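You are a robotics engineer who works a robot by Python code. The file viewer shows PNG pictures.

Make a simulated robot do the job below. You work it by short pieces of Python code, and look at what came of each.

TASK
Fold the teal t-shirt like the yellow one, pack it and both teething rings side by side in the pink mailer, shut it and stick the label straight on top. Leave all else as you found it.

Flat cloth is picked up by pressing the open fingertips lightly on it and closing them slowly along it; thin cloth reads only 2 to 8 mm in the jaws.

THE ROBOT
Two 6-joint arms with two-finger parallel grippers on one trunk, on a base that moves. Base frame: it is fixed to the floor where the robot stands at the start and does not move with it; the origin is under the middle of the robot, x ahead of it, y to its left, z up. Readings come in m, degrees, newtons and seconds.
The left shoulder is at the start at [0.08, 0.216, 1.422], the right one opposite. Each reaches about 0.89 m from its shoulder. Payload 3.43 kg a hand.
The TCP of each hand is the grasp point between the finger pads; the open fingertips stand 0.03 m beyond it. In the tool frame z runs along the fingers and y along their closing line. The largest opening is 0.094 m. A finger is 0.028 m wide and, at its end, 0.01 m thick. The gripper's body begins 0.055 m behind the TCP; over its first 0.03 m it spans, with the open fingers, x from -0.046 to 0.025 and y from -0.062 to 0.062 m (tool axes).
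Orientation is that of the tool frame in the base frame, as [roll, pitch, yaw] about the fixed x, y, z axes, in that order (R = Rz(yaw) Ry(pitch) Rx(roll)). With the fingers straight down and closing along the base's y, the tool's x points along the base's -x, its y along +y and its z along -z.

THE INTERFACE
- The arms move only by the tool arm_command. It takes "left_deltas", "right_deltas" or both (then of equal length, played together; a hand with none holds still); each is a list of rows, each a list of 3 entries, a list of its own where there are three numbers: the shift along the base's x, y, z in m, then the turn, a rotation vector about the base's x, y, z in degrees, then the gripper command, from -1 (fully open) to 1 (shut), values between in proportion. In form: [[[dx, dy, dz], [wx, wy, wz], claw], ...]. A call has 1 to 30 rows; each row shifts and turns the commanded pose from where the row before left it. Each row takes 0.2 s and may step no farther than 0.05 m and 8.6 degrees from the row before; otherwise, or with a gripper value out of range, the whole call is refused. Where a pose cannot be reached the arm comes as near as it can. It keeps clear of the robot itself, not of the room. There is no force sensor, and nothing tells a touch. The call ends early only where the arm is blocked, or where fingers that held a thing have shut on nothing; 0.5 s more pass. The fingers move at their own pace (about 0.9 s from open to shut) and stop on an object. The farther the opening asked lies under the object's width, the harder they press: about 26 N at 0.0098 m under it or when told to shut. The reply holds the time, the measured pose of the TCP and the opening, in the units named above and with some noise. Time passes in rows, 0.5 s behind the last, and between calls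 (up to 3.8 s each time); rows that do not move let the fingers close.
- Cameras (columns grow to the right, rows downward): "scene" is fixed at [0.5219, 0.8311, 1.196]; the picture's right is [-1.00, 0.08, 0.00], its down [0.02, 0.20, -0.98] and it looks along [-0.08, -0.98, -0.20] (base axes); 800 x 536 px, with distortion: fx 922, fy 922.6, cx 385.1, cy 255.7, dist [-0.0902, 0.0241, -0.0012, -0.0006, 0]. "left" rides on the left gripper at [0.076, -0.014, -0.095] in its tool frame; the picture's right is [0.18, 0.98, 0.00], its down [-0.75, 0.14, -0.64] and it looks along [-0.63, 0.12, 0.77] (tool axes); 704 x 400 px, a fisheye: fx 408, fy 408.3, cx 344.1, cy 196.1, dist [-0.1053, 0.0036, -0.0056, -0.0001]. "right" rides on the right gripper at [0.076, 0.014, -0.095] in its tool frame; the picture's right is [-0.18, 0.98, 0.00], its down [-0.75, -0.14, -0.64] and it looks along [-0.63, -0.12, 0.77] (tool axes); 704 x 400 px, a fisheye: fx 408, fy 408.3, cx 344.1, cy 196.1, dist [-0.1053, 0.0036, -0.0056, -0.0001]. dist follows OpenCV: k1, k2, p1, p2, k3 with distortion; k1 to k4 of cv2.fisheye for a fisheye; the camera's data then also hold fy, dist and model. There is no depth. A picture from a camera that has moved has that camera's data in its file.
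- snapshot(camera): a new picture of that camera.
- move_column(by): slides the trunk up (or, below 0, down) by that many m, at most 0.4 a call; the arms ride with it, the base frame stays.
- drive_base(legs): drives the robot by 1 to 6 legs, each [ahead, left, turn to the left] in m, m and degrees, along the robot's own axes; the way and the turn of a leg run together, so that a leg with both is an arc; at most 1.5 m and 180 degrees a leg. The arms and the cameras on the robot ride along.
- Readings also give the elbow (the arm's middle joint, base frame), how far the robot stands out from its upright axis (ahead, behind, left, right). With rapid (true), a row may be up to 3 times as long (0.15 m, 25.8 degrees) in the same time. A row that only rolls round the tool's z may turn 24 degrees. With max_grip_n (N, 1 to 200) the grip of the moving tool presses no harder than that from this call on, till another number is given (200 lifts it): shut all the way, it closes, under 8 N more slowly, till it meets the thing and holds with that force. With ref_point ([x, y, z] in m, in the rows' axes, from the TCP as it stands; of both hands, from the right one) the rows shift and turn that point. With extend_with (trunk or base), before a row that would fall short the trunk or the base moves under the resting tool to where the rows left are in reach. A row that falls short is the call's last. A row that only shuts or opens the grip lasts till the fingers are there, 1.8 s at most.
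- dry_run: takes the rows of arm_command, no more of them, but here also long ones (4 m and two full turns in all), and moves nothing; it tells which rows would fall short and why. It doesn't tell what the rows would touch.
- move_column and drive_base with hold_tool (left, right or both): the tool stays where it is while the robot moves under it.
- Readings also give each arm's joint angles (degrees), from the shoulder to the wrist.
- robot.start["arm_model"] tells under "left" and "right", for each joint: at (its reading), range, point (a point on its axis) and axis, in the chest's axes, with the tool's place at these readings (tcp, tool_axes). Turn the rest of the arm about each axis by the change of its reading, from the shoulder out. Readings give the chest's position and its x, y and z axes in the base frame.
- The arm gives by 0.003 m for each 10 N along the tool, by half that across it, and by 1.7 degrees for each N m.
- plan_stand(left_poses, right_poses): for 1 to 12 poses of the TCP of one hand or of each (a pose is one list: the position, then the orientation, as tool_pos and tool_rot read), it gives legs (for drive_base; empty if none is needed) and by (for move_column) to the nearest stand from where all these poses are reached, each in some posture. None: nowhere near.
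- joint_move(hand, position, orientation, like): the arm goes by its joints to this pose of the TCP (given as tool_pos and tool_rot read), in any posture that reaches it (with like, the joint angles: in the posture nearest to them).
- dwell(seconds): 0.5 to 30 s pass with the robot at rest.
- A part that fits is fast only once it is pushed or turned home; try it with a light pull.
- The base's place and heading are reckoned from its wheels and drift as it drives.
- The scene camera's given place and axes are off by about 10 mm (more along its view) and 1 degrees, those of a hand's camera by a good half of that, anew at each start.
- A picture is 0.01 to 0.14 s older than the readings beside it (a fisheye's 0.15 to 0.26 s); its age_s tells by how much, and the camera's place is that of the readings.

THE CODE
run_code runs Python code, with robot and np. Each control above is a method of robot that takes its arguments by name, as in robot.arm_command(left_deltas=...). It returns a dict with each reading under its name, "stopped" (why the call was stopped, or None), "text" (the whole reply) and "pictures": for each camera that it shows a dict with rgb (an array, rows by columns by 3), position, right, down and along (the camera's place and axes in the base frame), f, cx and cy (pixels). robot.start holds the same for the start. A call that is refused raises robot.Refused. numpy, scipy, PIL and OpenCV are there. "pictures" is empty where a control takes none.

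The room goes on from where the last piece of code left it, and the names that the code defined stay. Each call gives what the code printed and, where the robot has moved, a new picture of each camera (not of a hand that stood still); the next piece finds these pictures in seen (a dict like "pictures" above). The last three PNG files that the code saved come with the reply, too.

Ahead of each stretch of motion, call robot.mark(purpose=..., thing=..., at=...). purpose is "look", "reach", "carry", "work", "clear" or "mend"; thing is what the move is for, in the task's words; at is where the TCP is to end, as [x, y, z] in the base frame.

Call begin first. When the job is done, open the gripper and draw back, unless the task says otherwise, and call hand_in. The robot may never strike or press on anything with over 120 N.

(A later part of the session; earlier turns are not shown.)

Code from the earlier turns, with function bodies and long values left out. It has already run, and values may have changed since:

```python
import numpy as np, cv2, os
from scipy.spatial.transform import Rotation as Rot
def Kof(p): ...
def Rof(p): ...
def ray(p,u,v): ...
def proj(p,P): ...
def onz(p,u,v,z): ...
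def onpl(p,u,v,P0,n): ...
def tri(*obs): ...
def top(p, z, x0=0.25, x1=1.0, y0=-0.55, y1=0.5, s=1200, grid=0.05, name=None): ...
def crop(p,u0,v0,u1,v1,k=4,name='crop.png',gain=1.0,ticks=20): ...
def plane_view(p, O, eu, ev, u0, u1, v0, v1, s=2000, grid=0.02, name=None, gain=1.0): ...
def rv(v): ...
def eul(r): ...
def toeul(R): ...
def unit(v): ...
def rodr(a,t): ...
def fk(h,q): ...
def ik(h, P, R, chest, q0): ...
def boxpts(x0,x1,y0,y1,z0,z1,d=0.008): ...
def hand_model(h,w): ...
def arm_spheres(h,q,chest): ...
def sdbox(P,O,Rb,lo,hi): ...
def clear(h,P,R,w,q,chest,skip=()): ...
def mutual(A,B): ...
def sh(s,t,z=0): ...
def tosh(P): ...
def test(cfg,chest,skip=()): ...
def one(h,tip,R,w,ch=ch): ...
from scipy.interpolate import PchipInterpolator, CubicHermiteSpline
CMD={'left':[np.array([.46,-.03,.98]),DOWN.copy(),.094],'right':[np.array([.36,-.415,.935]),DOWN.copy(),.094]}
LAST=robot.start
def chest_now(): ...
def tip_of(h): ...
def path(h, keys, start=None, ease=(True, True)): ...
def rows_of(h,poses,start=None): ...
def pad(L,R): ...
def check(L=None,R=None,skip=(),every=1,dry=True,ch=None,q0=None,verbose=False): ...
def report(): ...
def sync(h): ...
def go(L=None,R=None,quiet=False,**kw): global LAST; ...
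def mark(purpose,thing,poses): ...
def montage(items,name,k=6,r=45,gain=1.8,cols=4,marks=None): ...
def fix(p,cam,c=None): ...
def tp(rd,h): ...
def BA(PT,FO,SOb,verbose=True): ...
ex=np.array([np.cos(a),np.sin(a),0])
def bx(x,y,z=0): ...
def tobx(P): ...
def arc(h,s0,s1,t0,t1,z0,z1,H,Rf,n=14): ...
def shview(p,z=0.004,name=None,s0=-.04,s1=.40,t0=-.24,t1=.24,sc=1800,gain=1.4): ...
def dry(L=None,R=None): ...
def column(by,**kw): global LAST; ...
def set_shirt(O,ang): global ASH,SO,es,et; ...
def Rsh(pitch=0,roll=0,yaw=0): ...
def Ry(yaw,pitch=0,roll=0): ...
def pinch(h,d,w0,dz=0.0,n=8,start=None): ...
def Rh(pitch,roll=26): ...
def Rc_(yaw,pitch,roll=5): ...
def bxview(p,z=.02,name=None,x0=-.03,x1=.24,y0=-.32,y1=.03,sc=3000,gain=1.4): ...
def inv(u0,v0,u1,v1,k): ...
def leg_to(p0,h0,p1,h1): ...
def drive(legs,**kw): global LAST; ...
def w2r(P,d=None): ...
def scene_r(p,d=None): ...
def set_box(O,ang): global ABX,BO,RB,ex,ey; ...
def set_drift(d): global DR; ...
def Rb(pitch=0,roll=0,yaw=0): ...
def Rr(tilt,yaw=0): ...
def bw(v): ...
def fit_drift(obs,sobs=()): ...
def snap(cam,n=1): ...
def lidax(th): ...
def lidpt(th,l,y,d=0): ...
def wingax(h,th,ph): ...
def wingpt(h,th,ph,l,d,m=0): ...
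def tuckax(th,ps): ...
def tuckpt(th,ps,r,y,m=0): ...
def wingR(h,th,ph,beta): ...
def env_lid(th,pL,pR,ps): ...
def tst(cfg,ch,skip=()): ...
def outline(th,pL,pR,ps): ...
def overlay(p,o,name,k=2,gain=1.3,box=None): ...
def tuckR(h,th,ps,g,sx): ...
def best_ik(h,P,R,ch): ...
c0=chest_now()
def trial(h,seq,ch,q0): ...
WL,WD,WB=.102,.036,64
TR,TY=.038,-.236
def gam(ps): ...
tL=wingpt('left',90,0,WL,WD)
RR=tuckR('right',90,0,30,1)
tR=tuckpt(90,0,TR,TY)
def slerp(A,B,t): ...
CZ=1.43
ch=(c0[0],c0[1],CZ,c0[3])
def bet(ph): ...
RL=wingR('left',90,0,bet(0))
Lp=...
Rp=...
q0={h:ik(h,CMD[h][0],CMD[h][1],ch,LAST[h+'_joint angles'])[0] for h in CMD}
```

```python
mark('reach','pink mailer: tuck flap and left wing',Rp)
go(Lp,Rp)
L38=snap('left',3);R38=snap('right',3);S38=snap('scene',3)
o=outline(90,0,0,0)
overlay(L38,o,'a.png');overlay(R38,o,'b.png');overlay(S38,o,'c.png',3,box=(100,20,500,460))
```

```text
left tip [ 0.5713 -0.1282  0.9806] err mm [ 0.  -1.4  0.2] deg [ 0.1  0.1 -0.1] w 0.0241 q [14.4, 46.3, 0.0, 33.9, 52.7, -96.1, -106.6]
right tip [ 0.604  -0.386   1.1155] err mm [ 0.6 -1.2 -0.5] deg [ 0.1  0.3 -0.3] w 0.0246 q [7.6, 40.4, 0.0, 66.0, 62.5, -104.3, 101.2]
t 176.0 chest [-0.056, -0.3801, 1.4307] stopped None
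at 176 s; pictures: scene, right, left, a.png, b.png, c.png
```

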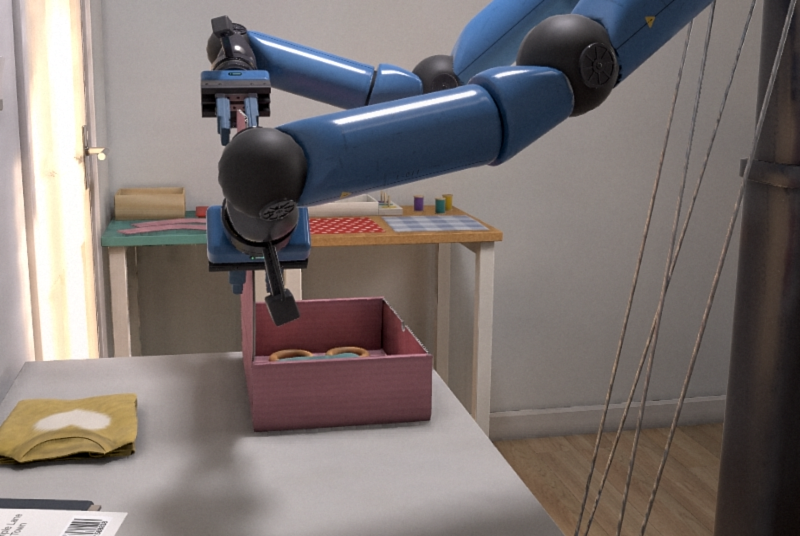

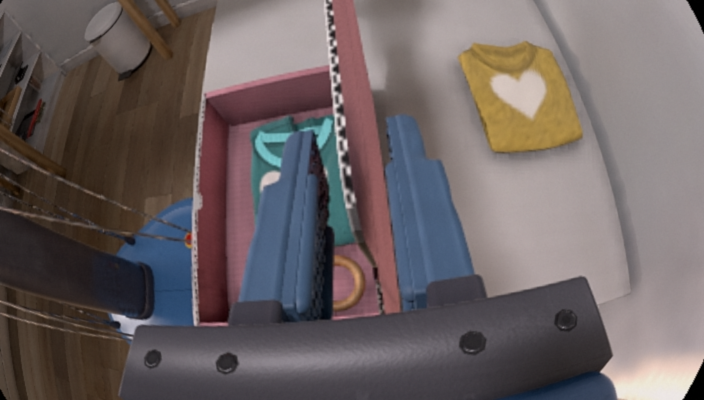

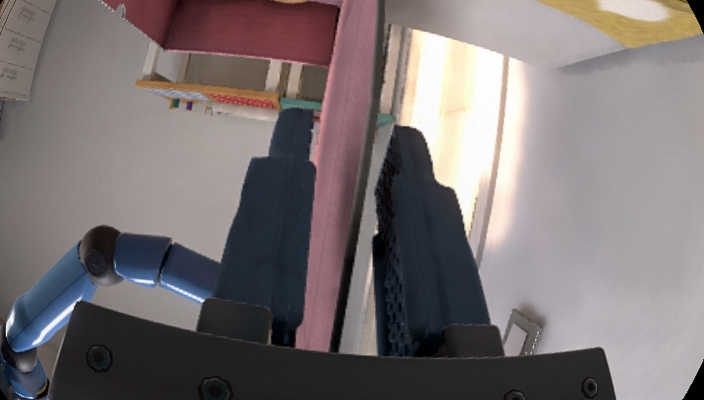

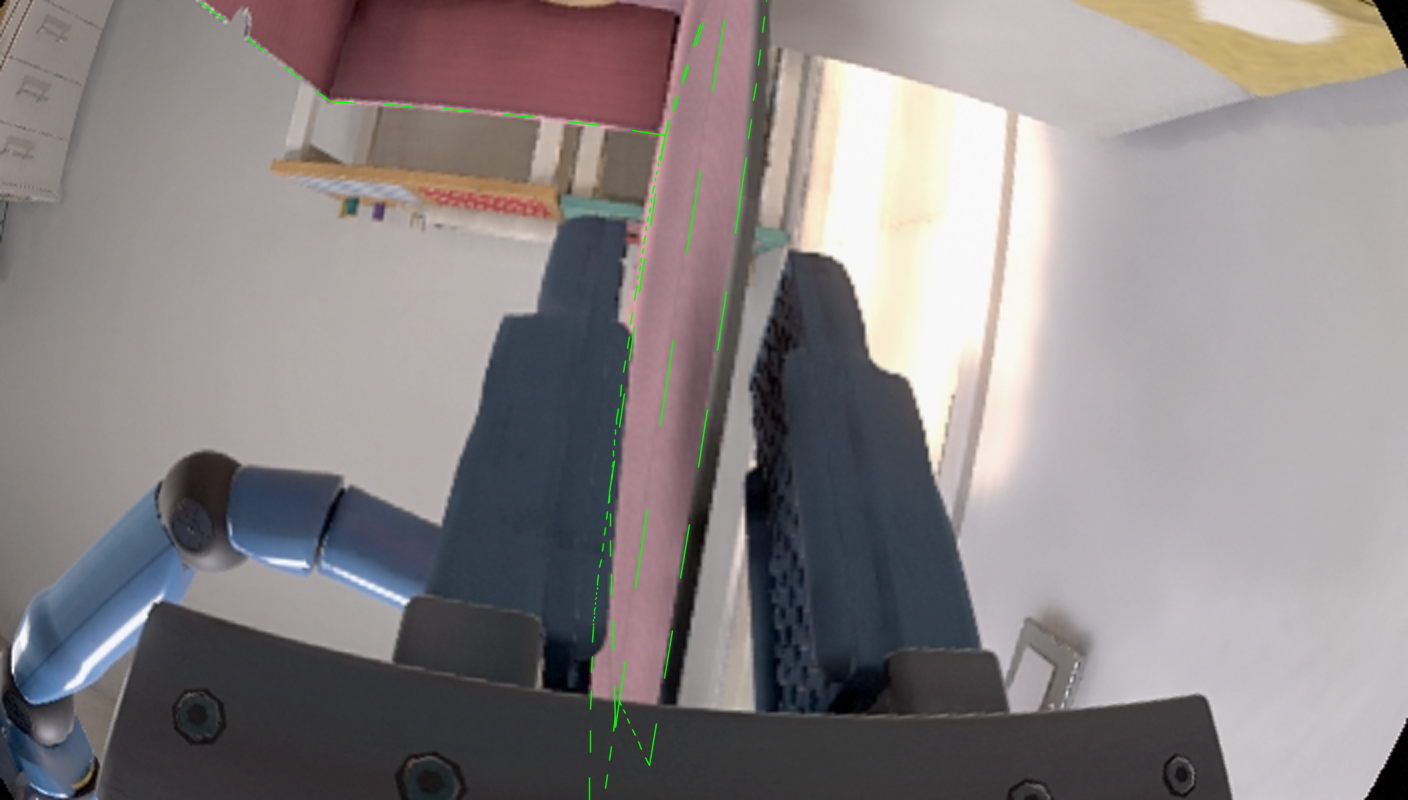

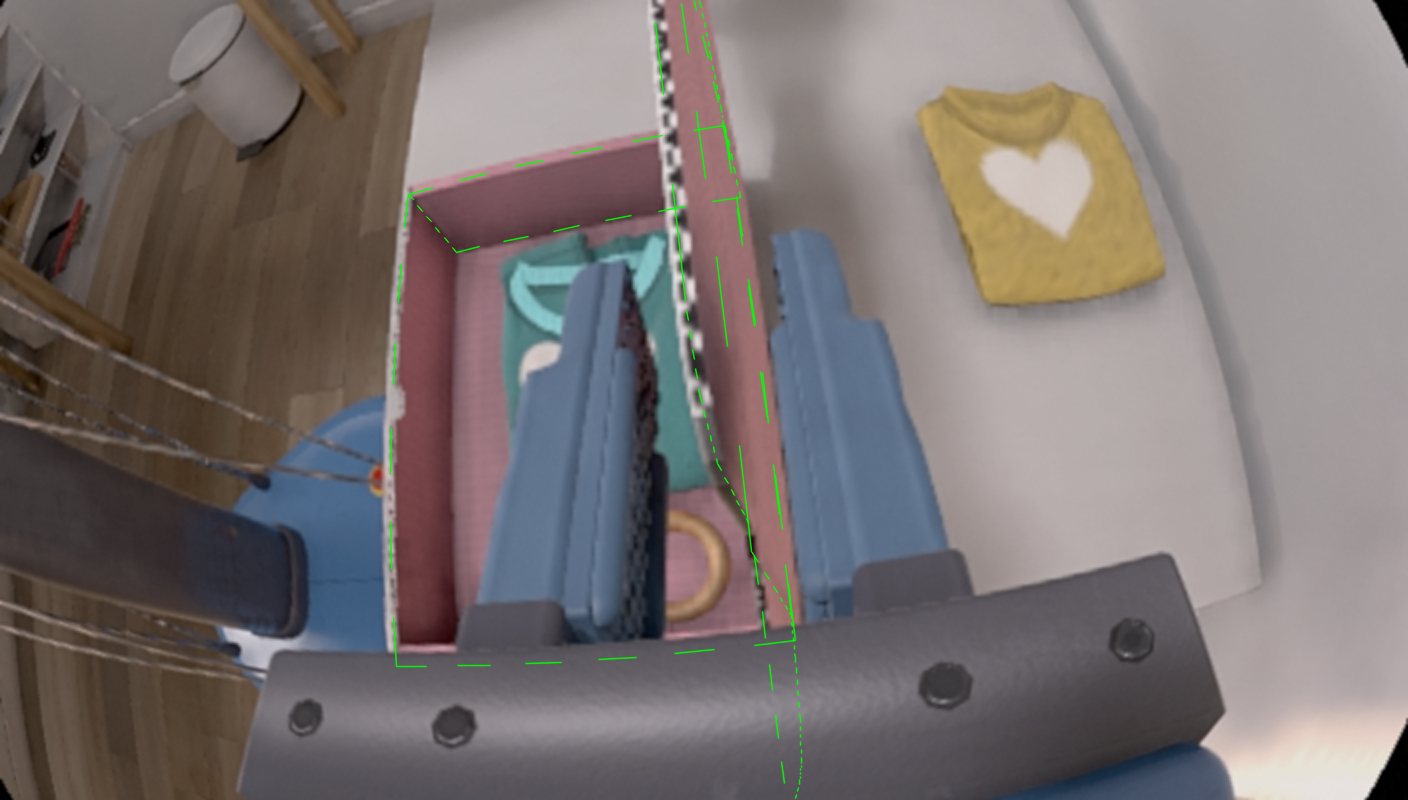

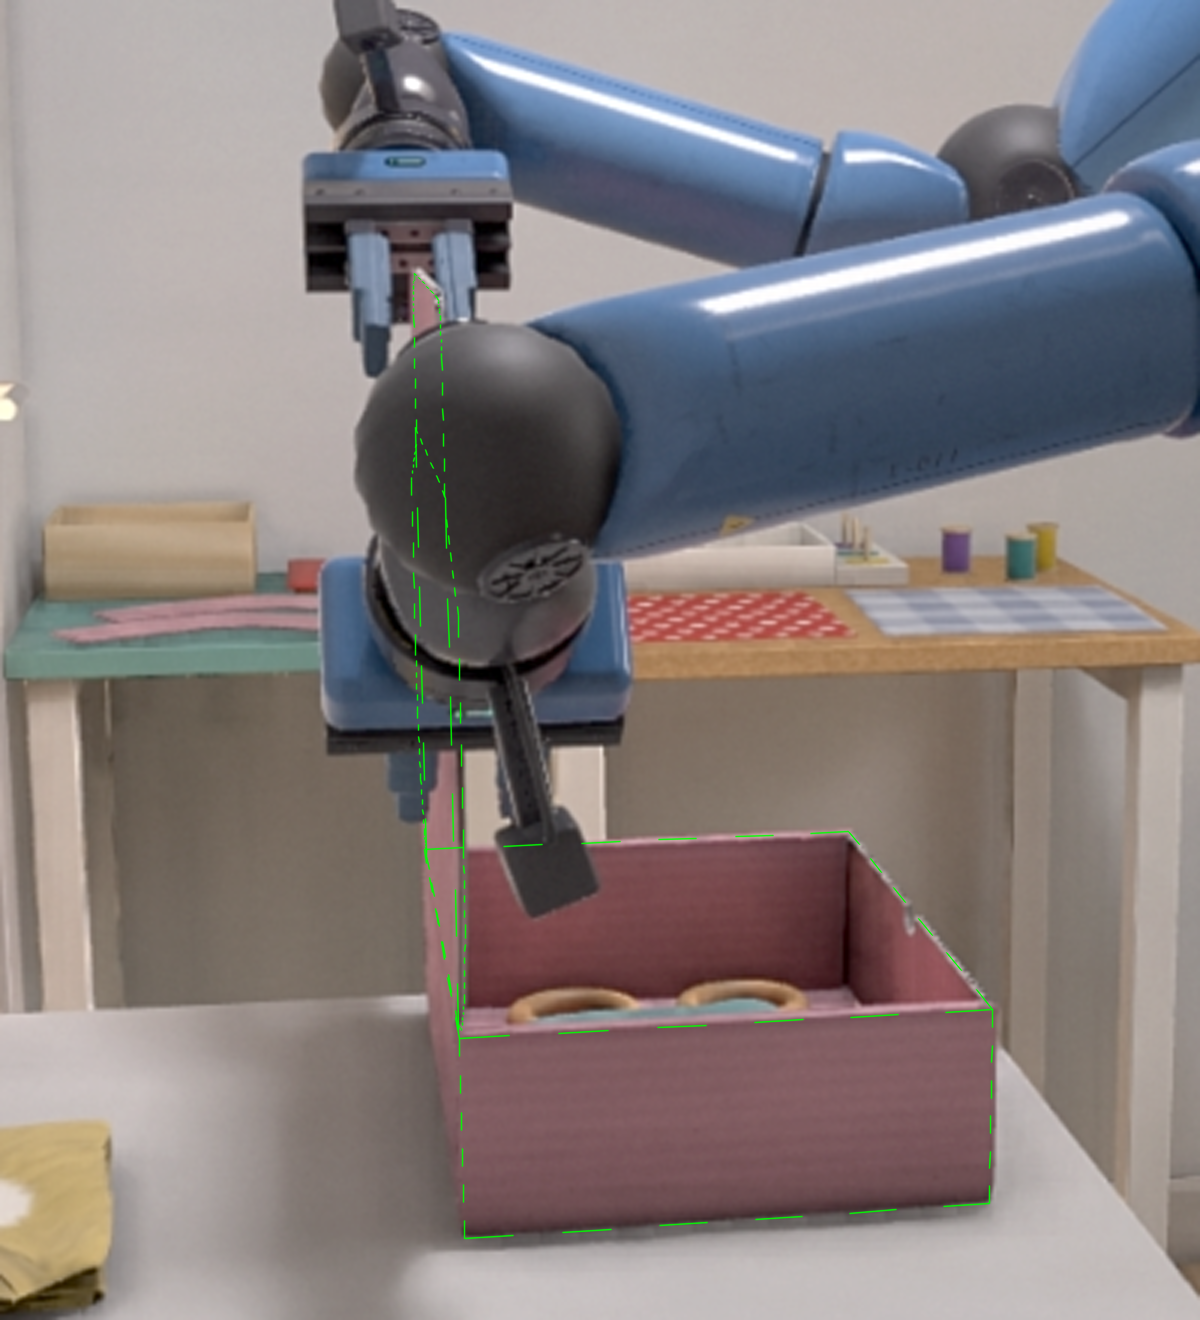

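```python
def pose(tip,R_,w): return (np.array(tip)-.03*R_[:,2],R_,w)
def tuckpose(ps,w): return pose(tuckpt(90,ps,TR,TY),tuckR('right',90,ps,gam(ps),1),w)
def ramp(a,b,n,e0=True,e1=True):
    d=(b-a)/n;sp=CubicHermiteSpline([0,n],[a,b],[d*(.45 if e0 else 1),d*(.45 if e1 else 1)]);return sp(np.arange(1,n+1))
WF=.0075
Rp=[tuckpose(0,WF)]*2+[tuckpose(p,WF) for p in ramp(0,70,11)]
Lp=[pose(tL,RL,WF)]*len(Rp)
check(Lp,Rp,skip=('tuck','tuck2'),every=3)
mark('work','pink mailer: crease the tuck flap',Rp)
go(Lp,Rp)
L39=snap('left',3);R39=snap('right',3);S39=snap('scene',3)
o=outline(90,0,0,70)
overlay(L39,o,'a.png');overlay(R39,o,'b.png');overlay(S39,o,'c.png',3,box=(100,20,500,460))
```

```text
left max step 0.000 m 0.0 deg 13 rows
right max step 0.008 m 8.1 deg 13 rows
{'left': {'err': (0.0, 12), 'mar': (19, 0), 'clr': (0.002, 'wingL1', 0)}, 'right': {'err': (0.0, 12), 'mar': (11, 0), 'clr': (0.025, 'lid', 6)}} mutual (0.265, 12) end q {'left': [15.0, 46.0, 0.0, 33.0, 53.0, -96.0, -107.0], 'right': [9.0, 11.0, 0.0, 95.0, 73.0, -72.0, 38.0]}
DRY: every row is in reach
STOPPED time: 180.2
left_tool_pos: [0.5682, -0.1034, 0.9982]
left_tool_rot: [-179.9, 54.7, 97.0]
left_gripper_width: 0.0086
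left_joint angles: [14.4, 46.2, 0.0, 34.0, 52.6, -96.1, -106.4]
left_elbow: [0.263, -0.05, 1.207]
right_tool_pos: [0.5575, -0.4177, 1.1042]
right_tool_rot: [103.8, -20.3, 151.4]
right_gripper_width: 0.0092
right_joint angles: [9.5, 12.5, 0.0, 95.9, 70.4, -74.5, 44.4]
right_elbow: [0.164, -0.588, 1.085]
left joints allow a turn about the tool's z of: [60.0, -270.0]
right joints allow a turn about the tool's z of: [120.0, -210.0]
trunk travel left (down, up): [-0.762, 0.078]
robot x, y, heading: [-0.0536, -0.3821, 7.2]
stands out: [0.7, 0.35, 0.42, 0.35]
chest position: [-0.0566, -0.3799, 1.4307]
chest axes: [[0.9921, 0.1256, 0.0001], [-0.1256, 0.9921, -0.0002], [-0.0002, 0.0001, 1.0]]
stopped in row 12 (left hand): the held thing left the tool; the commanded pose is now the measured one
left tip [ 0.5711 -0.1277  0.9809] err mm [-0.2 -1.   0.5] deg [ 0.3  0.1 -0.1] w 0.0086 q [14.4, 46.2, 0.0, 34.0, 52.6, -96.1, -106.4]
right tip [ 0.5693 -0.3909  1.0975] err mm [ 1.8 -1.6  7.6] deg [-0.5  4.4 -0.2] w 0.0092 q [9.5, 12.5, 0.0, 95.9, 70.4, -74.5, 44.4]
t 180.2 chest [-0.0566, -0.3799, 1.4307] stopped stopped in row 12 (left hand): the held thing left the tool; the commanded pose is now the measured one
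at 180 s; pictures: scene, right, left, a.png, b.png, c.png
```

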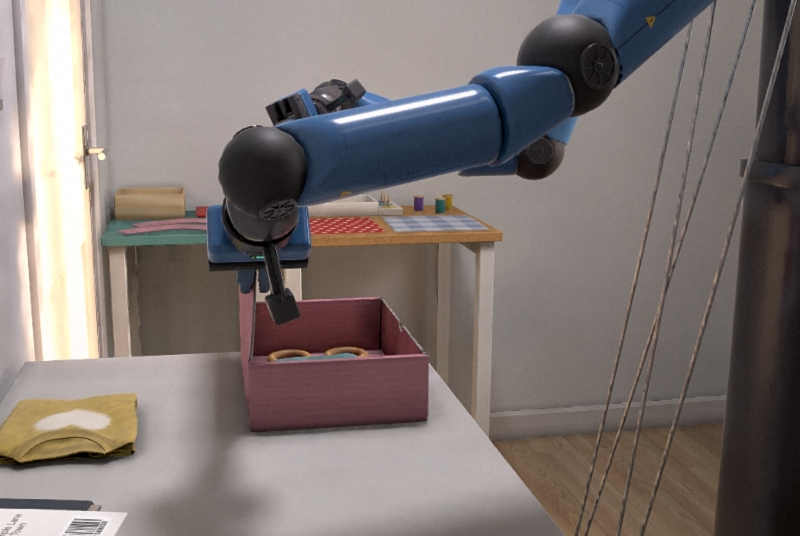

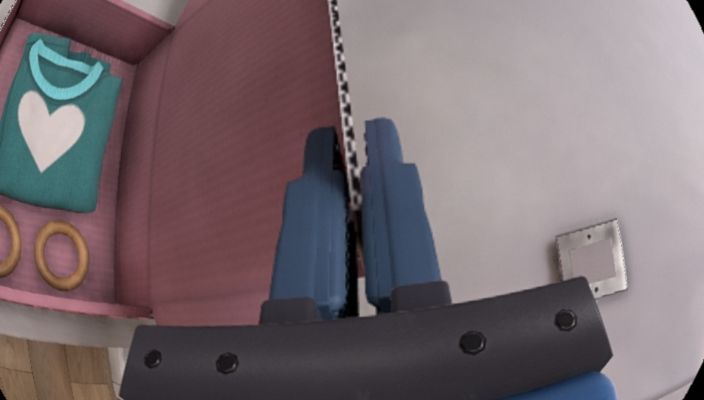

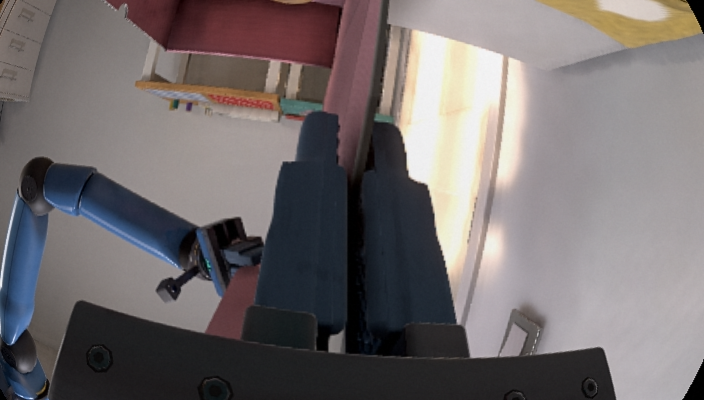

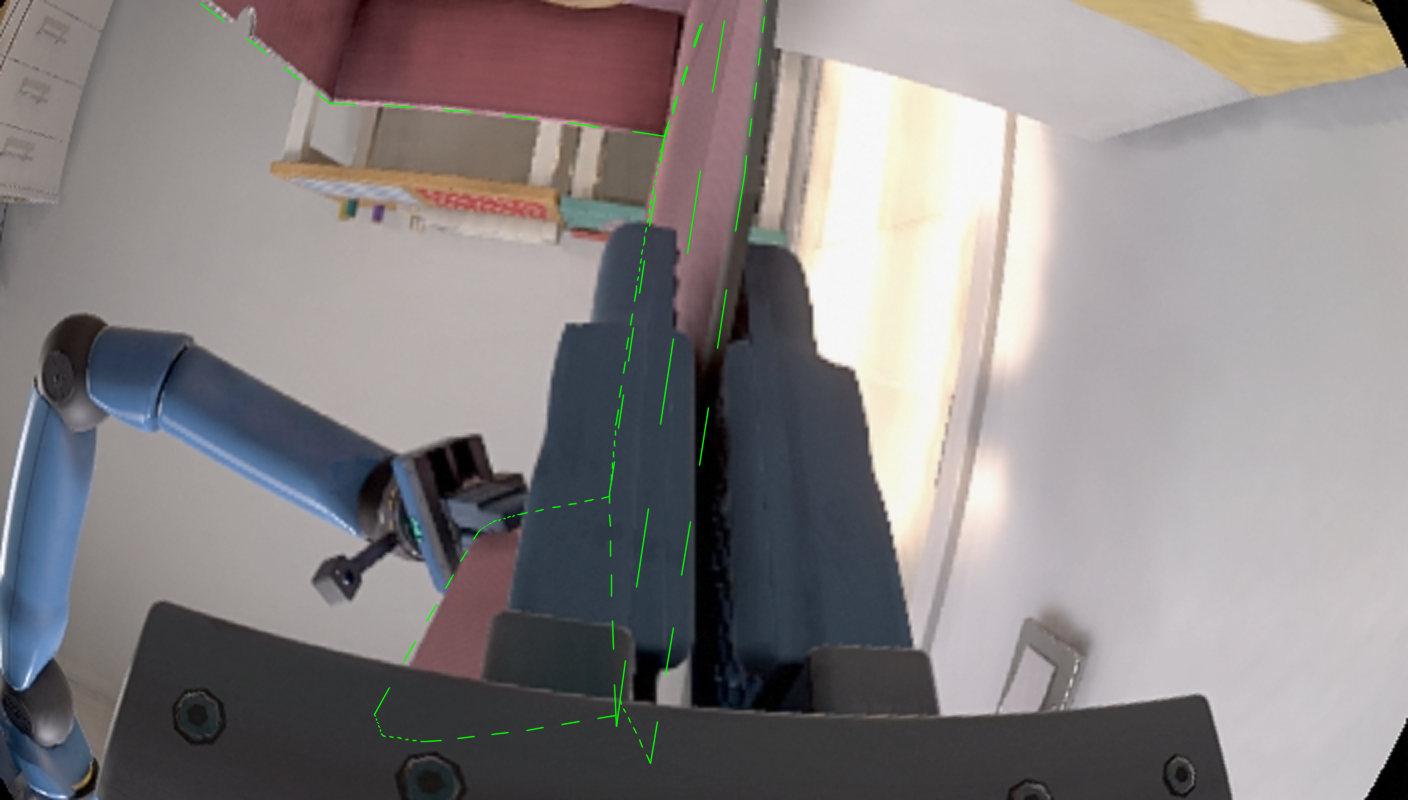

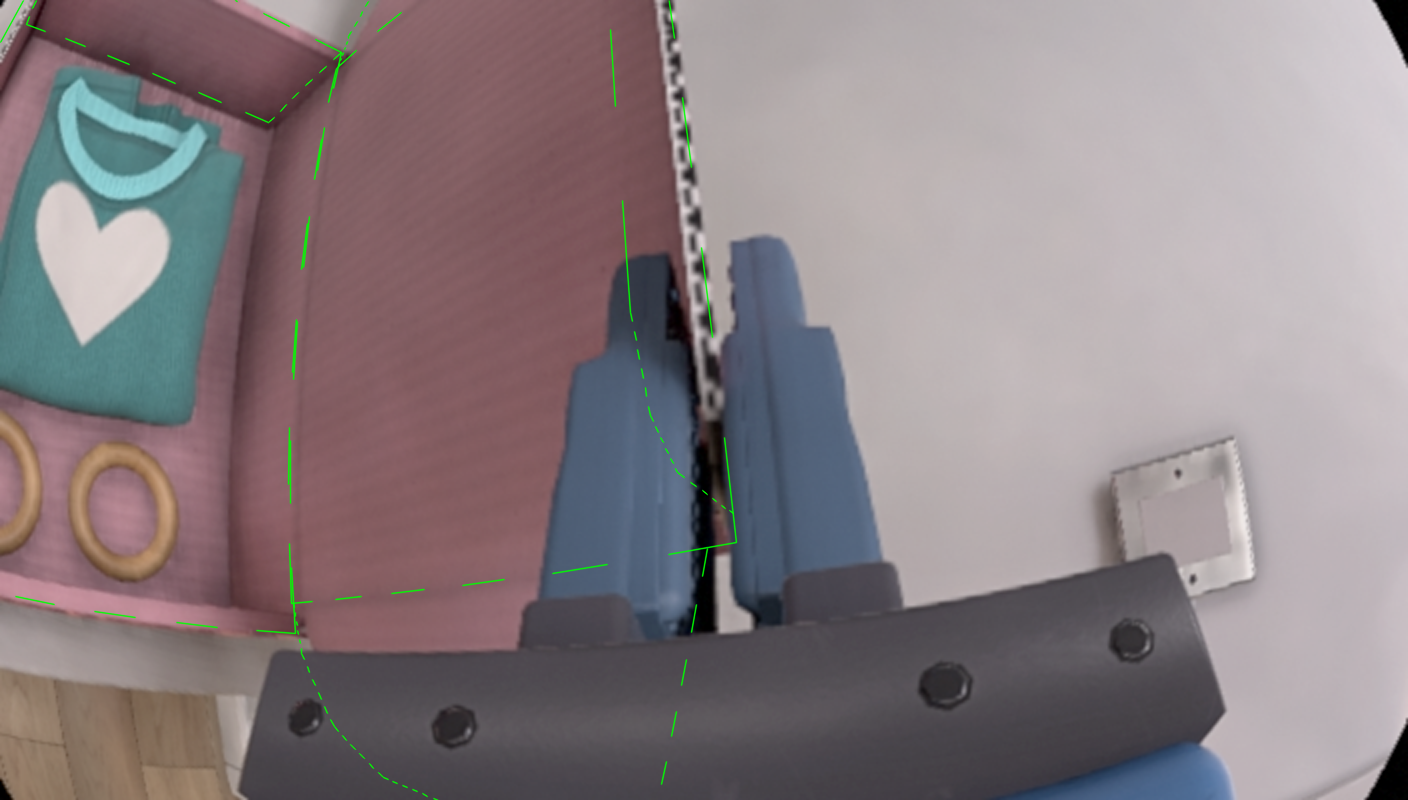

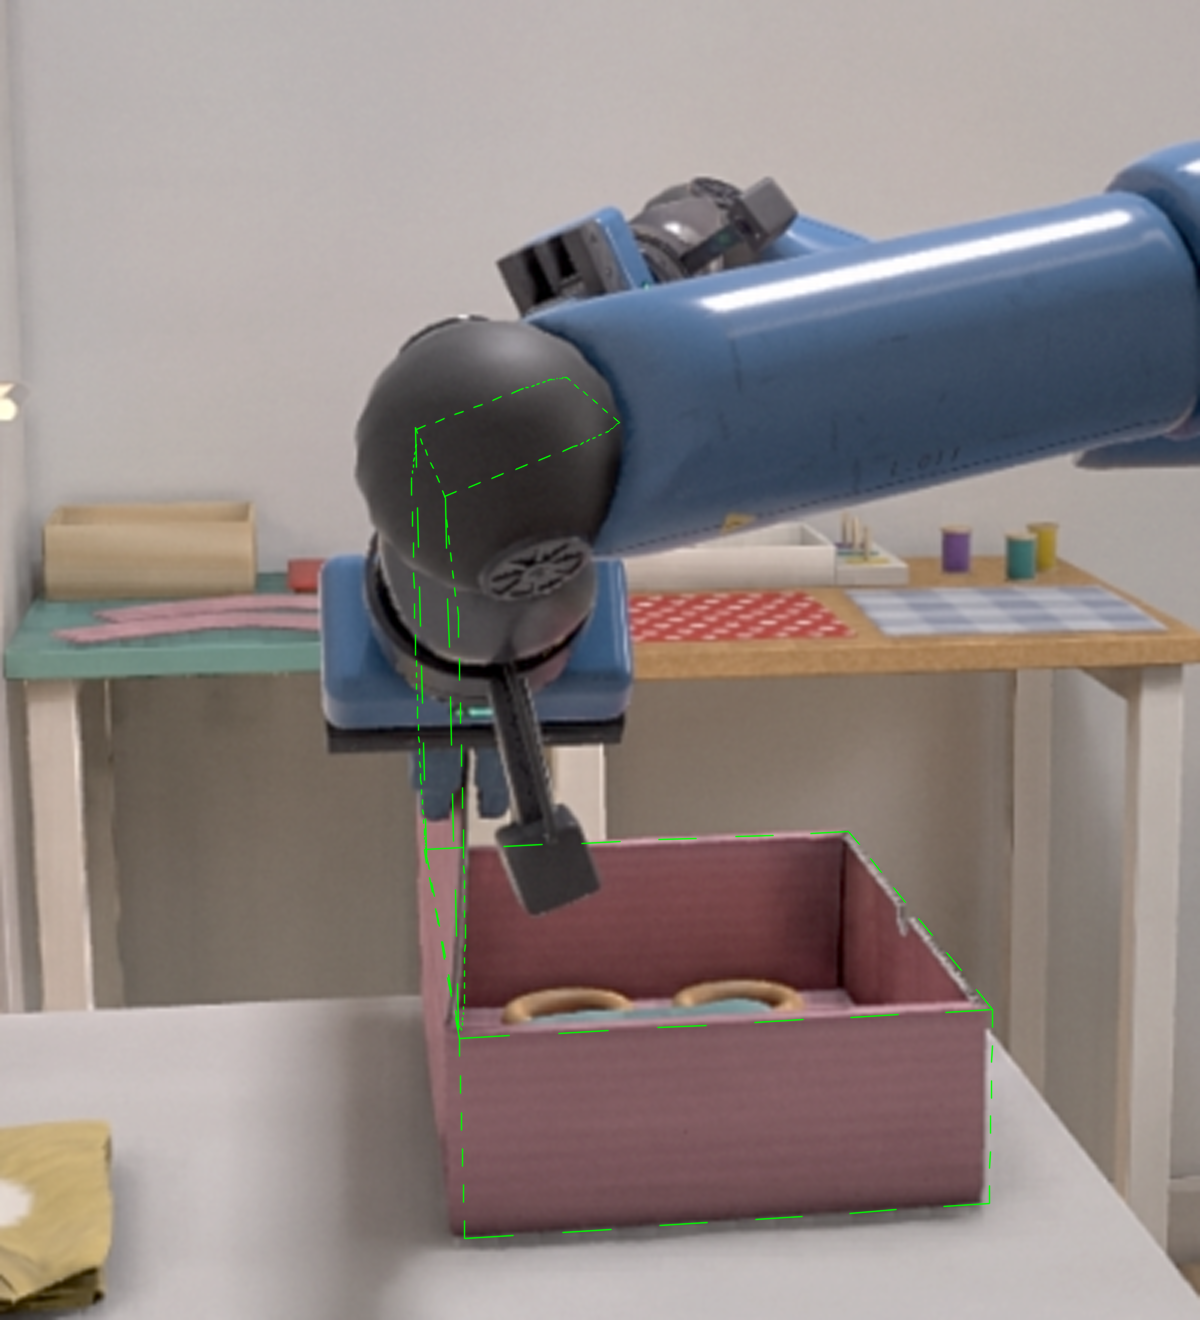

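```python
sync('left');sync('right')
seq=[(66,WF),(66,WF)]+[(p,WF) for p in ramp(66,112,8)]+[(112,WF)]
Rp=[tuckpose(p,w) for p,w in seq]
Lp=[pose(tL,RL,0)]*len(Rp)
check(Lp,Rp,skip=('tuck','tuck2'),every=3)
mark('work','pink mailer: crease the tuck flap',Rp)
ok=go(Lp,Rp,max_grip_n=12)
L40=snap('left',3);R40=snap('right',3);S40=snap('scene',3)
o=outline(90,0,0,110)
overlay(L40,o,'a.png');overlay(R40,o,'b.png');overlay(S40,o,'c.png',3,box=(100,20,500,460))
```

```text
left max step 0.001 m 0.3 deg 11 rows
right max step 0.007 m 7.2 deg 11 rows
{'left': {'err': (0.0, 10), 'mar': (19, 0), 'clr': (-0.001, 'wingL2', 0)}, 'right': {'err': (0.0, 10), 'mar': (41, 0), 'clr': (0.018, 'lid', 9)}} mutual (0.254, 9) end q {'left': [15.0, 47.0, 0.0, 33.0, 53.0, -96.0, -107.0], 'right': [9.0, 11.0, 0.0, 73.0, 106.0, -68.0, -30.0]}
DRY: every row is in reach
left tip [ 0.5718 -0.1273  0.981 ] err mm [ 0.2 -0.6  0.5] deg [ 0.2 -0.7 -0.2] w 0.0071 q [14.5, 46.2, 0.0, 33.9, 52.8, -95.8, -107.3]
right tip [ 0.5684 -0.3906  1.0652] err mm [-0.  -1.3  1.2] deg [ 0.1 -0.5 -0.3] w 0.008 q [8.9, 11.2, 0.0, 73.0, 106.2, -68.0, -30.5]
t 182.5 chest [-0.0571, -0.3806, 1.4307] stopped None
at 183 s; pictures: scene, right, a.png, b.png, c.png
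```

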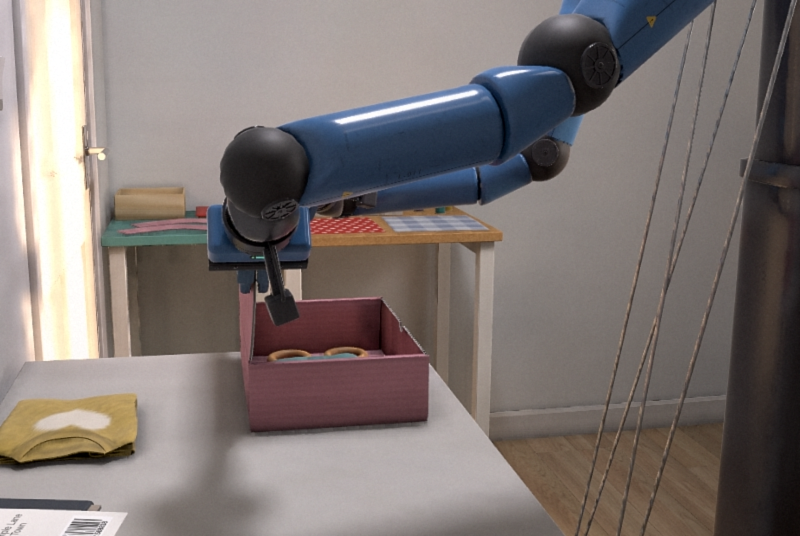

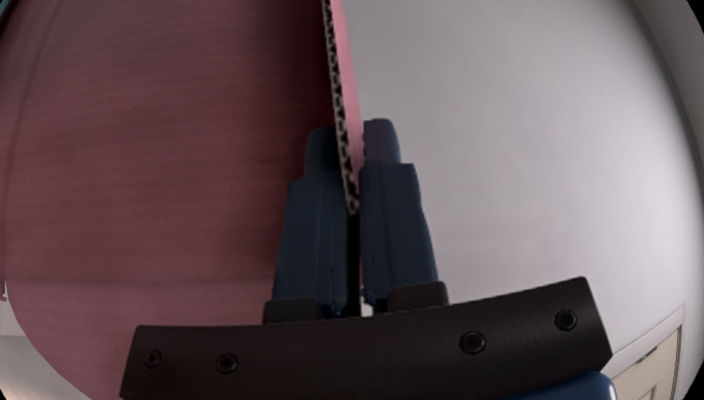

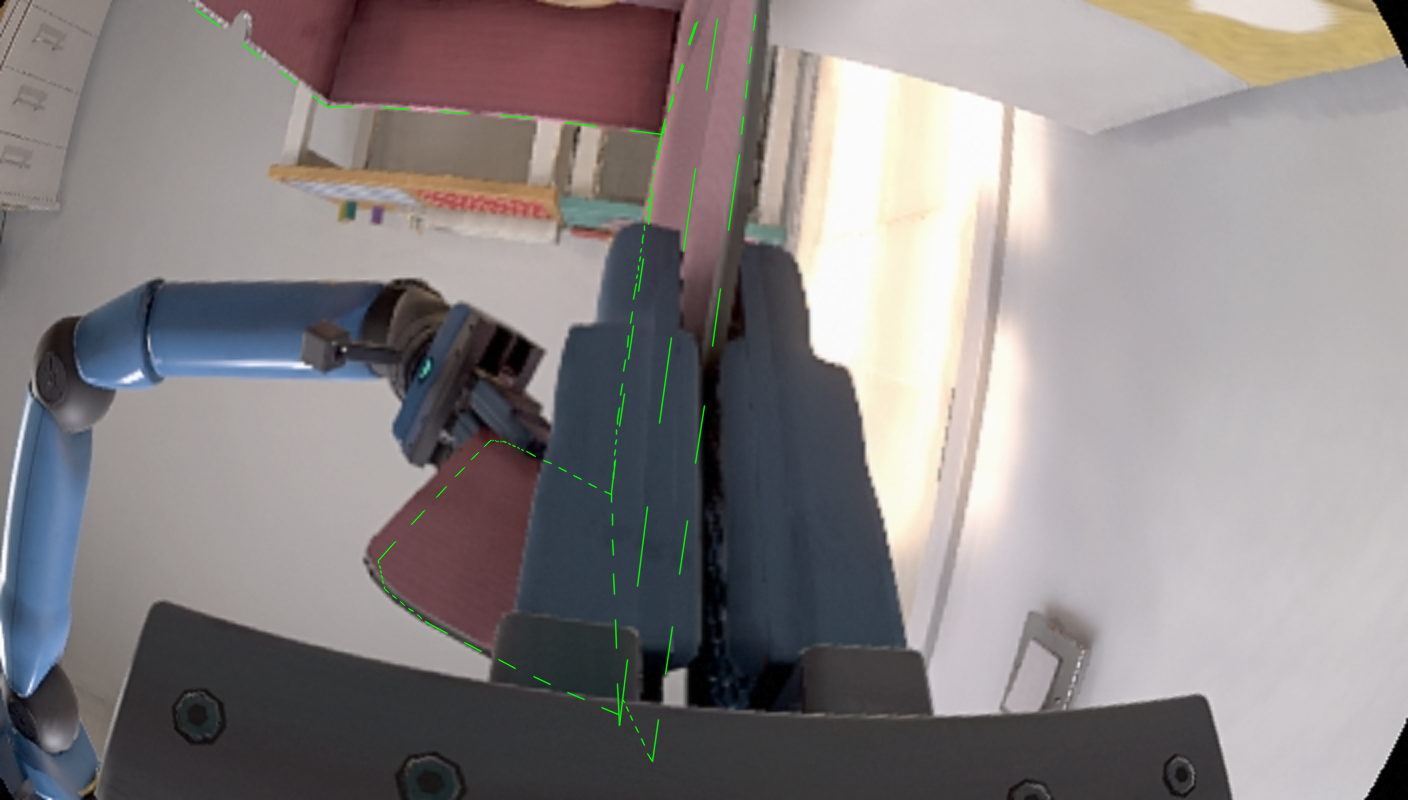

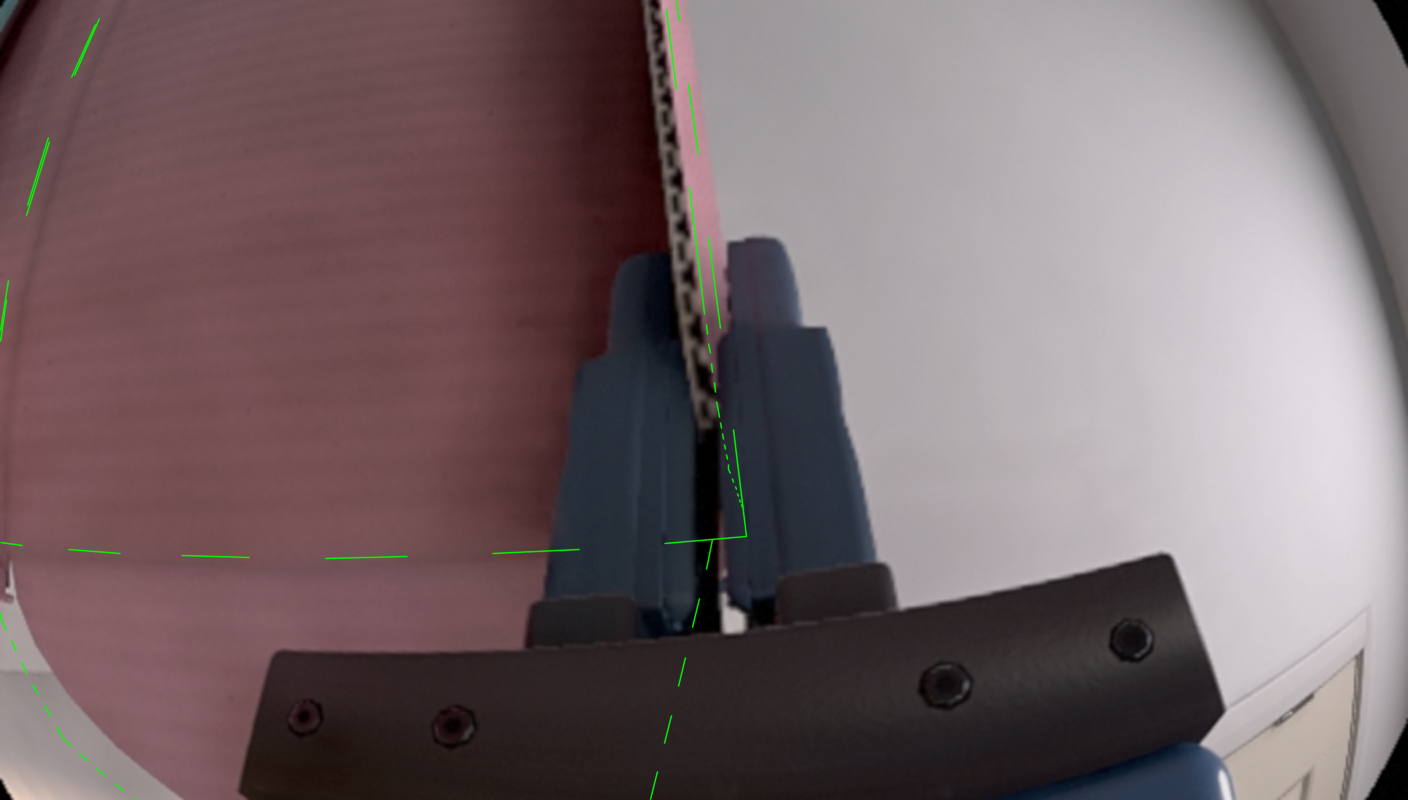

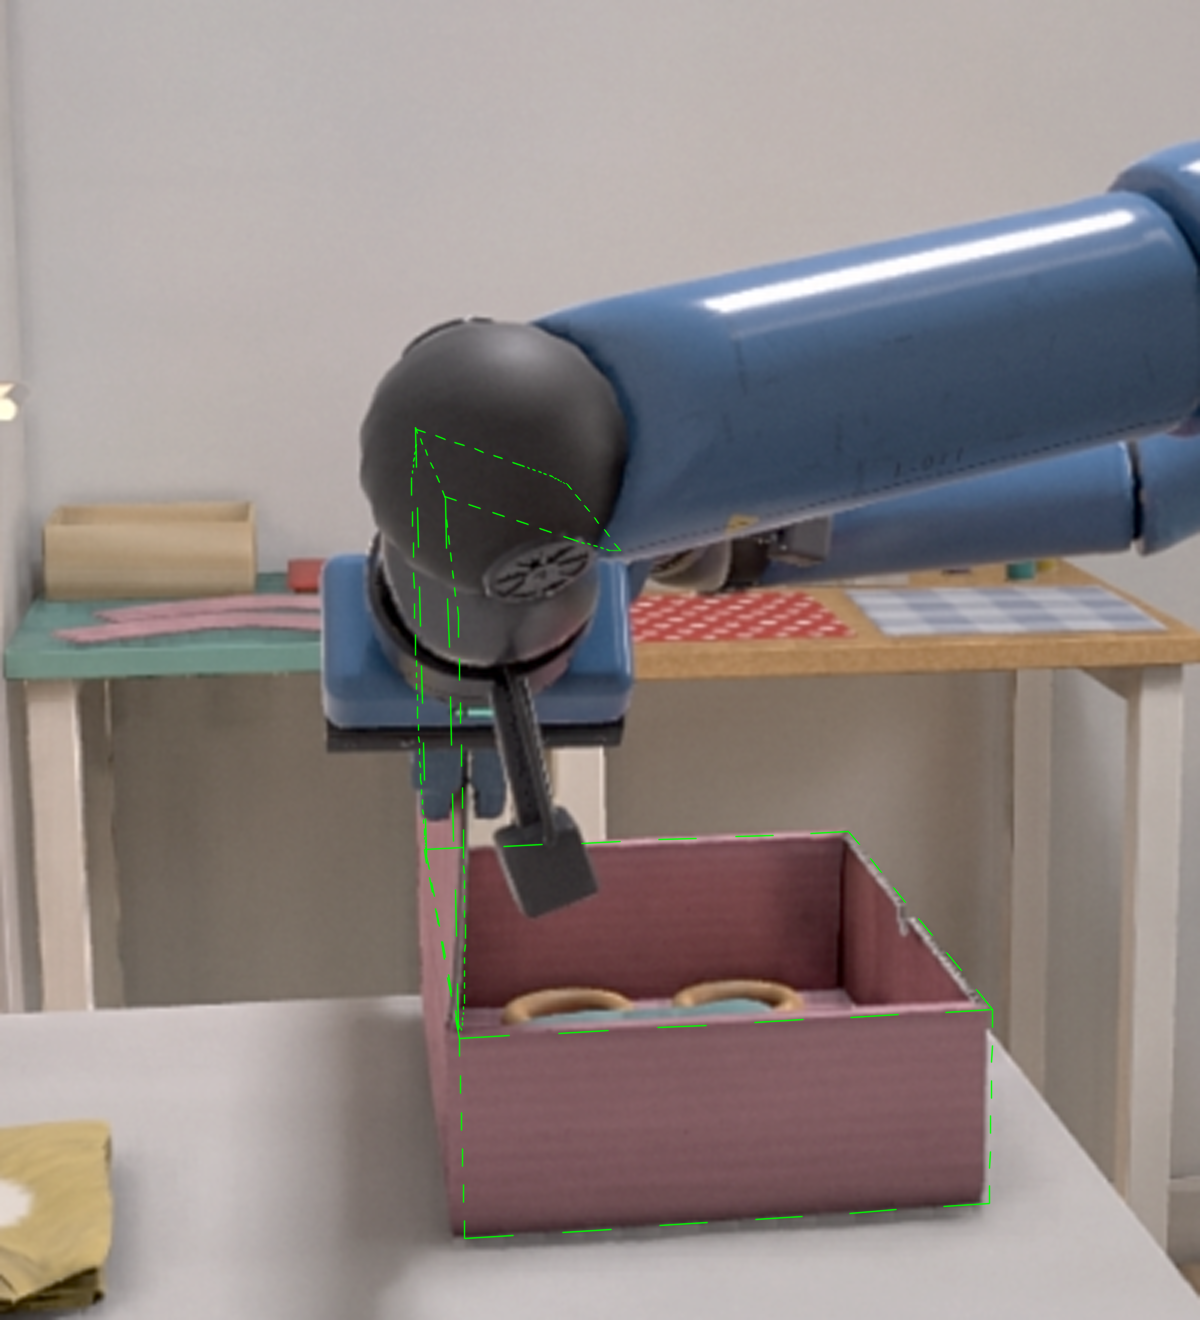

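```python
r=robot.snapshot(camera='scene');print({k:r[k] for k in r if 'width' in k})
Rp=[tuckpose(p,w) for p,w in zip(ramp(112,97,4),(.02,.035,.046,.046))]
mark('clear','pink mailer: let go of the tuck flap',Rp)
ok=go(None,Rp)
L41=snap('left',3);R41=snap('right',3)
def fit_ps(): pass
o=outline(90,0,0,90)
overlay(L41,o+outline(90,0,0,70)[-1:],'a.png');overlay(R41,o+outline(90,0,0,70)[-1:],'b.png')
```

```text
{}
left tip [ 0.5722 -0.1272  0.981 ] err mm [ 0.7 -0.5  0.6] deg [ 0.3 -0.7 -0.2] w 0.0071 q [14.5, 46.3, 0.0, 33.9, 52.8, -95.8, -107.2]
right tip [ 0.5653 -0.3902  1.0719] err mm [-0.7 -0.8 -1.4] deg [-0.1 -0.2 -0.1] w 0.0464 q [9.3, 8.5, 0.0, 84.3, 92.9, -65.0, -4.8]
t 183.7 chest [-0.0567, -0.3804, 1.4307] stopped None
at 184 s; pictures: scene, right, a.png, b.png
```

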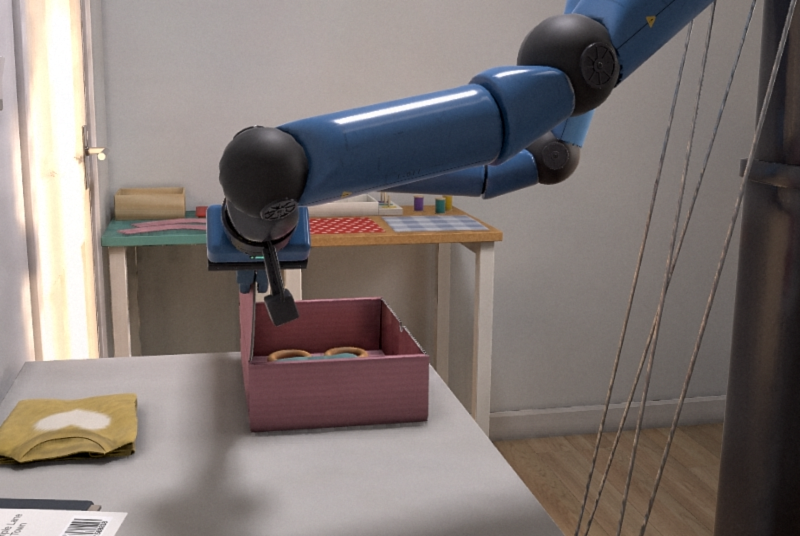

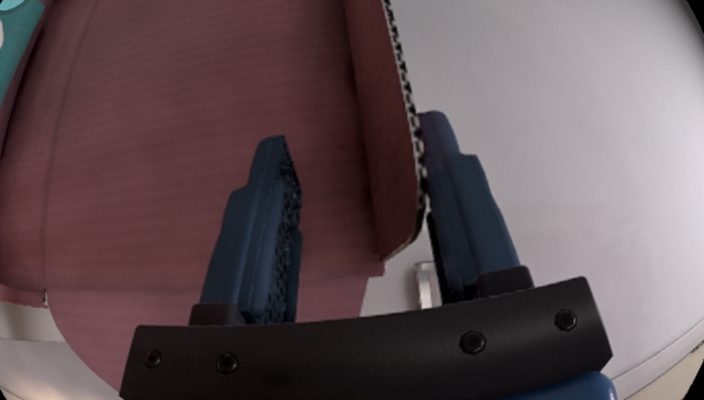

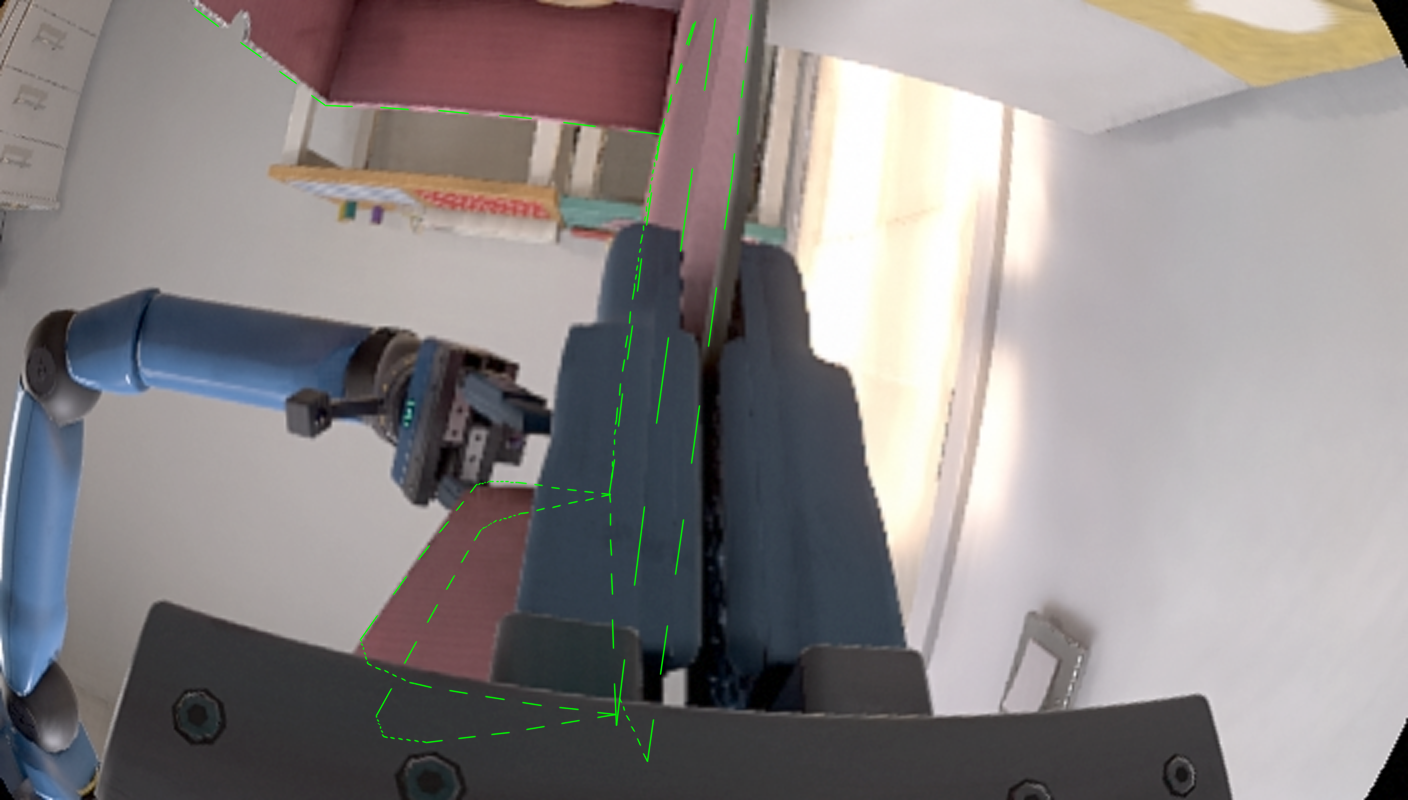

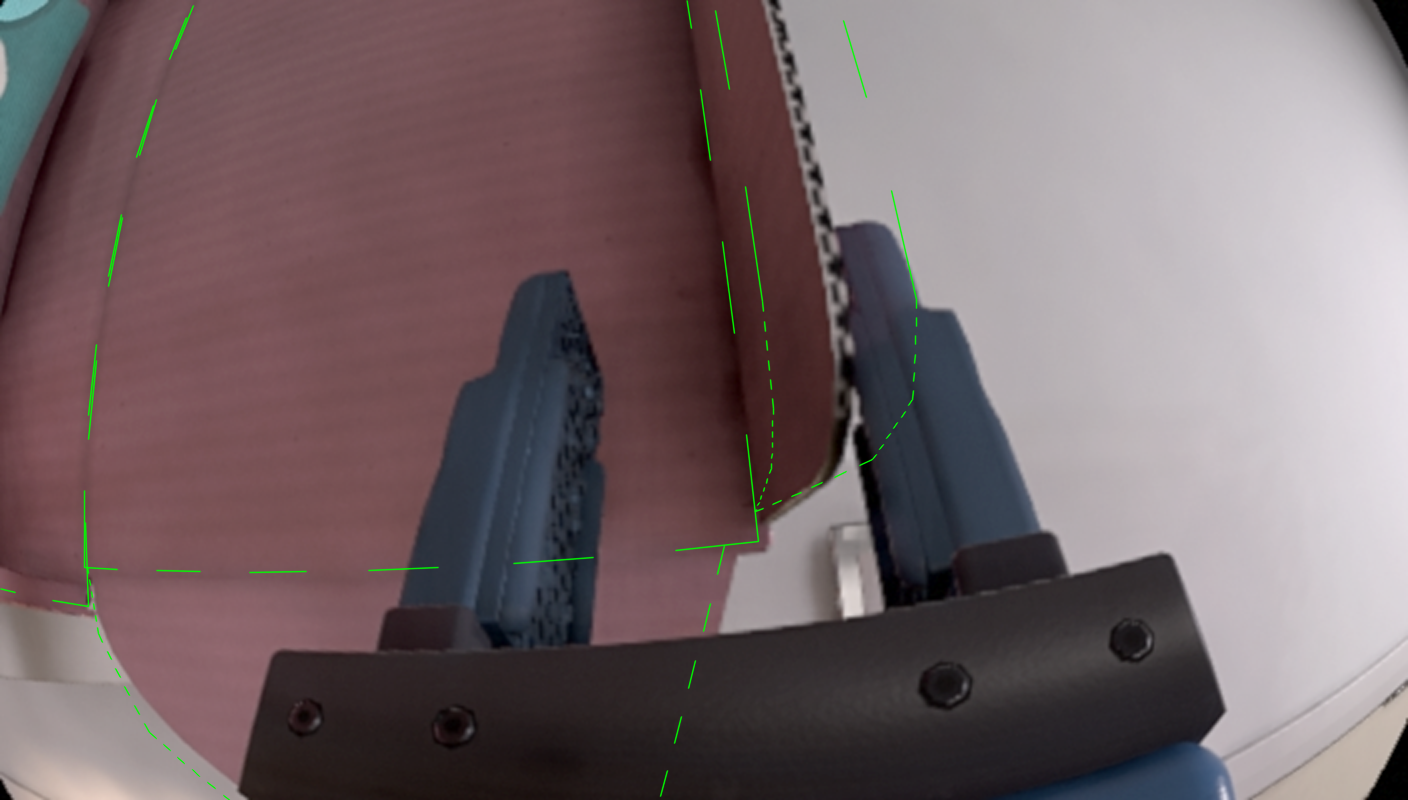

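```python
Rp=[tuckpose(p,w) for p,w in zip(ramp(97,90,3),(.065,.085,.09))]
check(None,Rp,skip=('tuck','tuck2'),every=1,dry=False)
mark('clear','pink mailer: let go of the tuck flap',Rp)
ok=go(None,Rp)
L42=snap('left',3);R42=snap('right',3)
o=outline(90,0,0,80)
overlay(L42,o+outline(90,0,0,60)[-1:],'a.png');overlay(R42,o+outline(90,0,0,60)[-1:],'b.png')
```

```text
right max step 0.003 m 2.9 deg 3 rows
{'left': {'err': (0.0, 2), 'mar': (19, 0), 'clr': (-0.001, 'wingL2', 0)}, 'right': {'err': (0.0, 2), 'mar': (50, 0), 'clr': (0.021, 'lid', 0)}} mutual (0.251, 1) end q {'left': [15.0, 47.0, 0.0, 33.0, 53.0, -96.0, -107.0], 'right': [9.0, 9.0, 0.0, 88.0, 87.0, -65.0, 7.0]}
left tip [ 0.5726 -0.1269  0.981 ] err mm [ 1.  -0.2  0.5] deg [ 0.2 -0.6 -0. ] w 0.0071 q [14.5, 46.4, 0.0, 33.7, 52.8, -95.8, -107.2]
right tip [ 0.5657 -0.3897  1.0766] err mm [ 0.  -0.2 -1.4] deg [-0.1 -0.2 -0.1] w 0.0903 q [9.3, 8.5, 0.0, 88.0, 87.1, -65.4, 6.9]
t 184.6 chest [-0.0563, -0.3803, 1.4307] stopped None
at 185 s; pictures: scene, right, a.png, b.png
```

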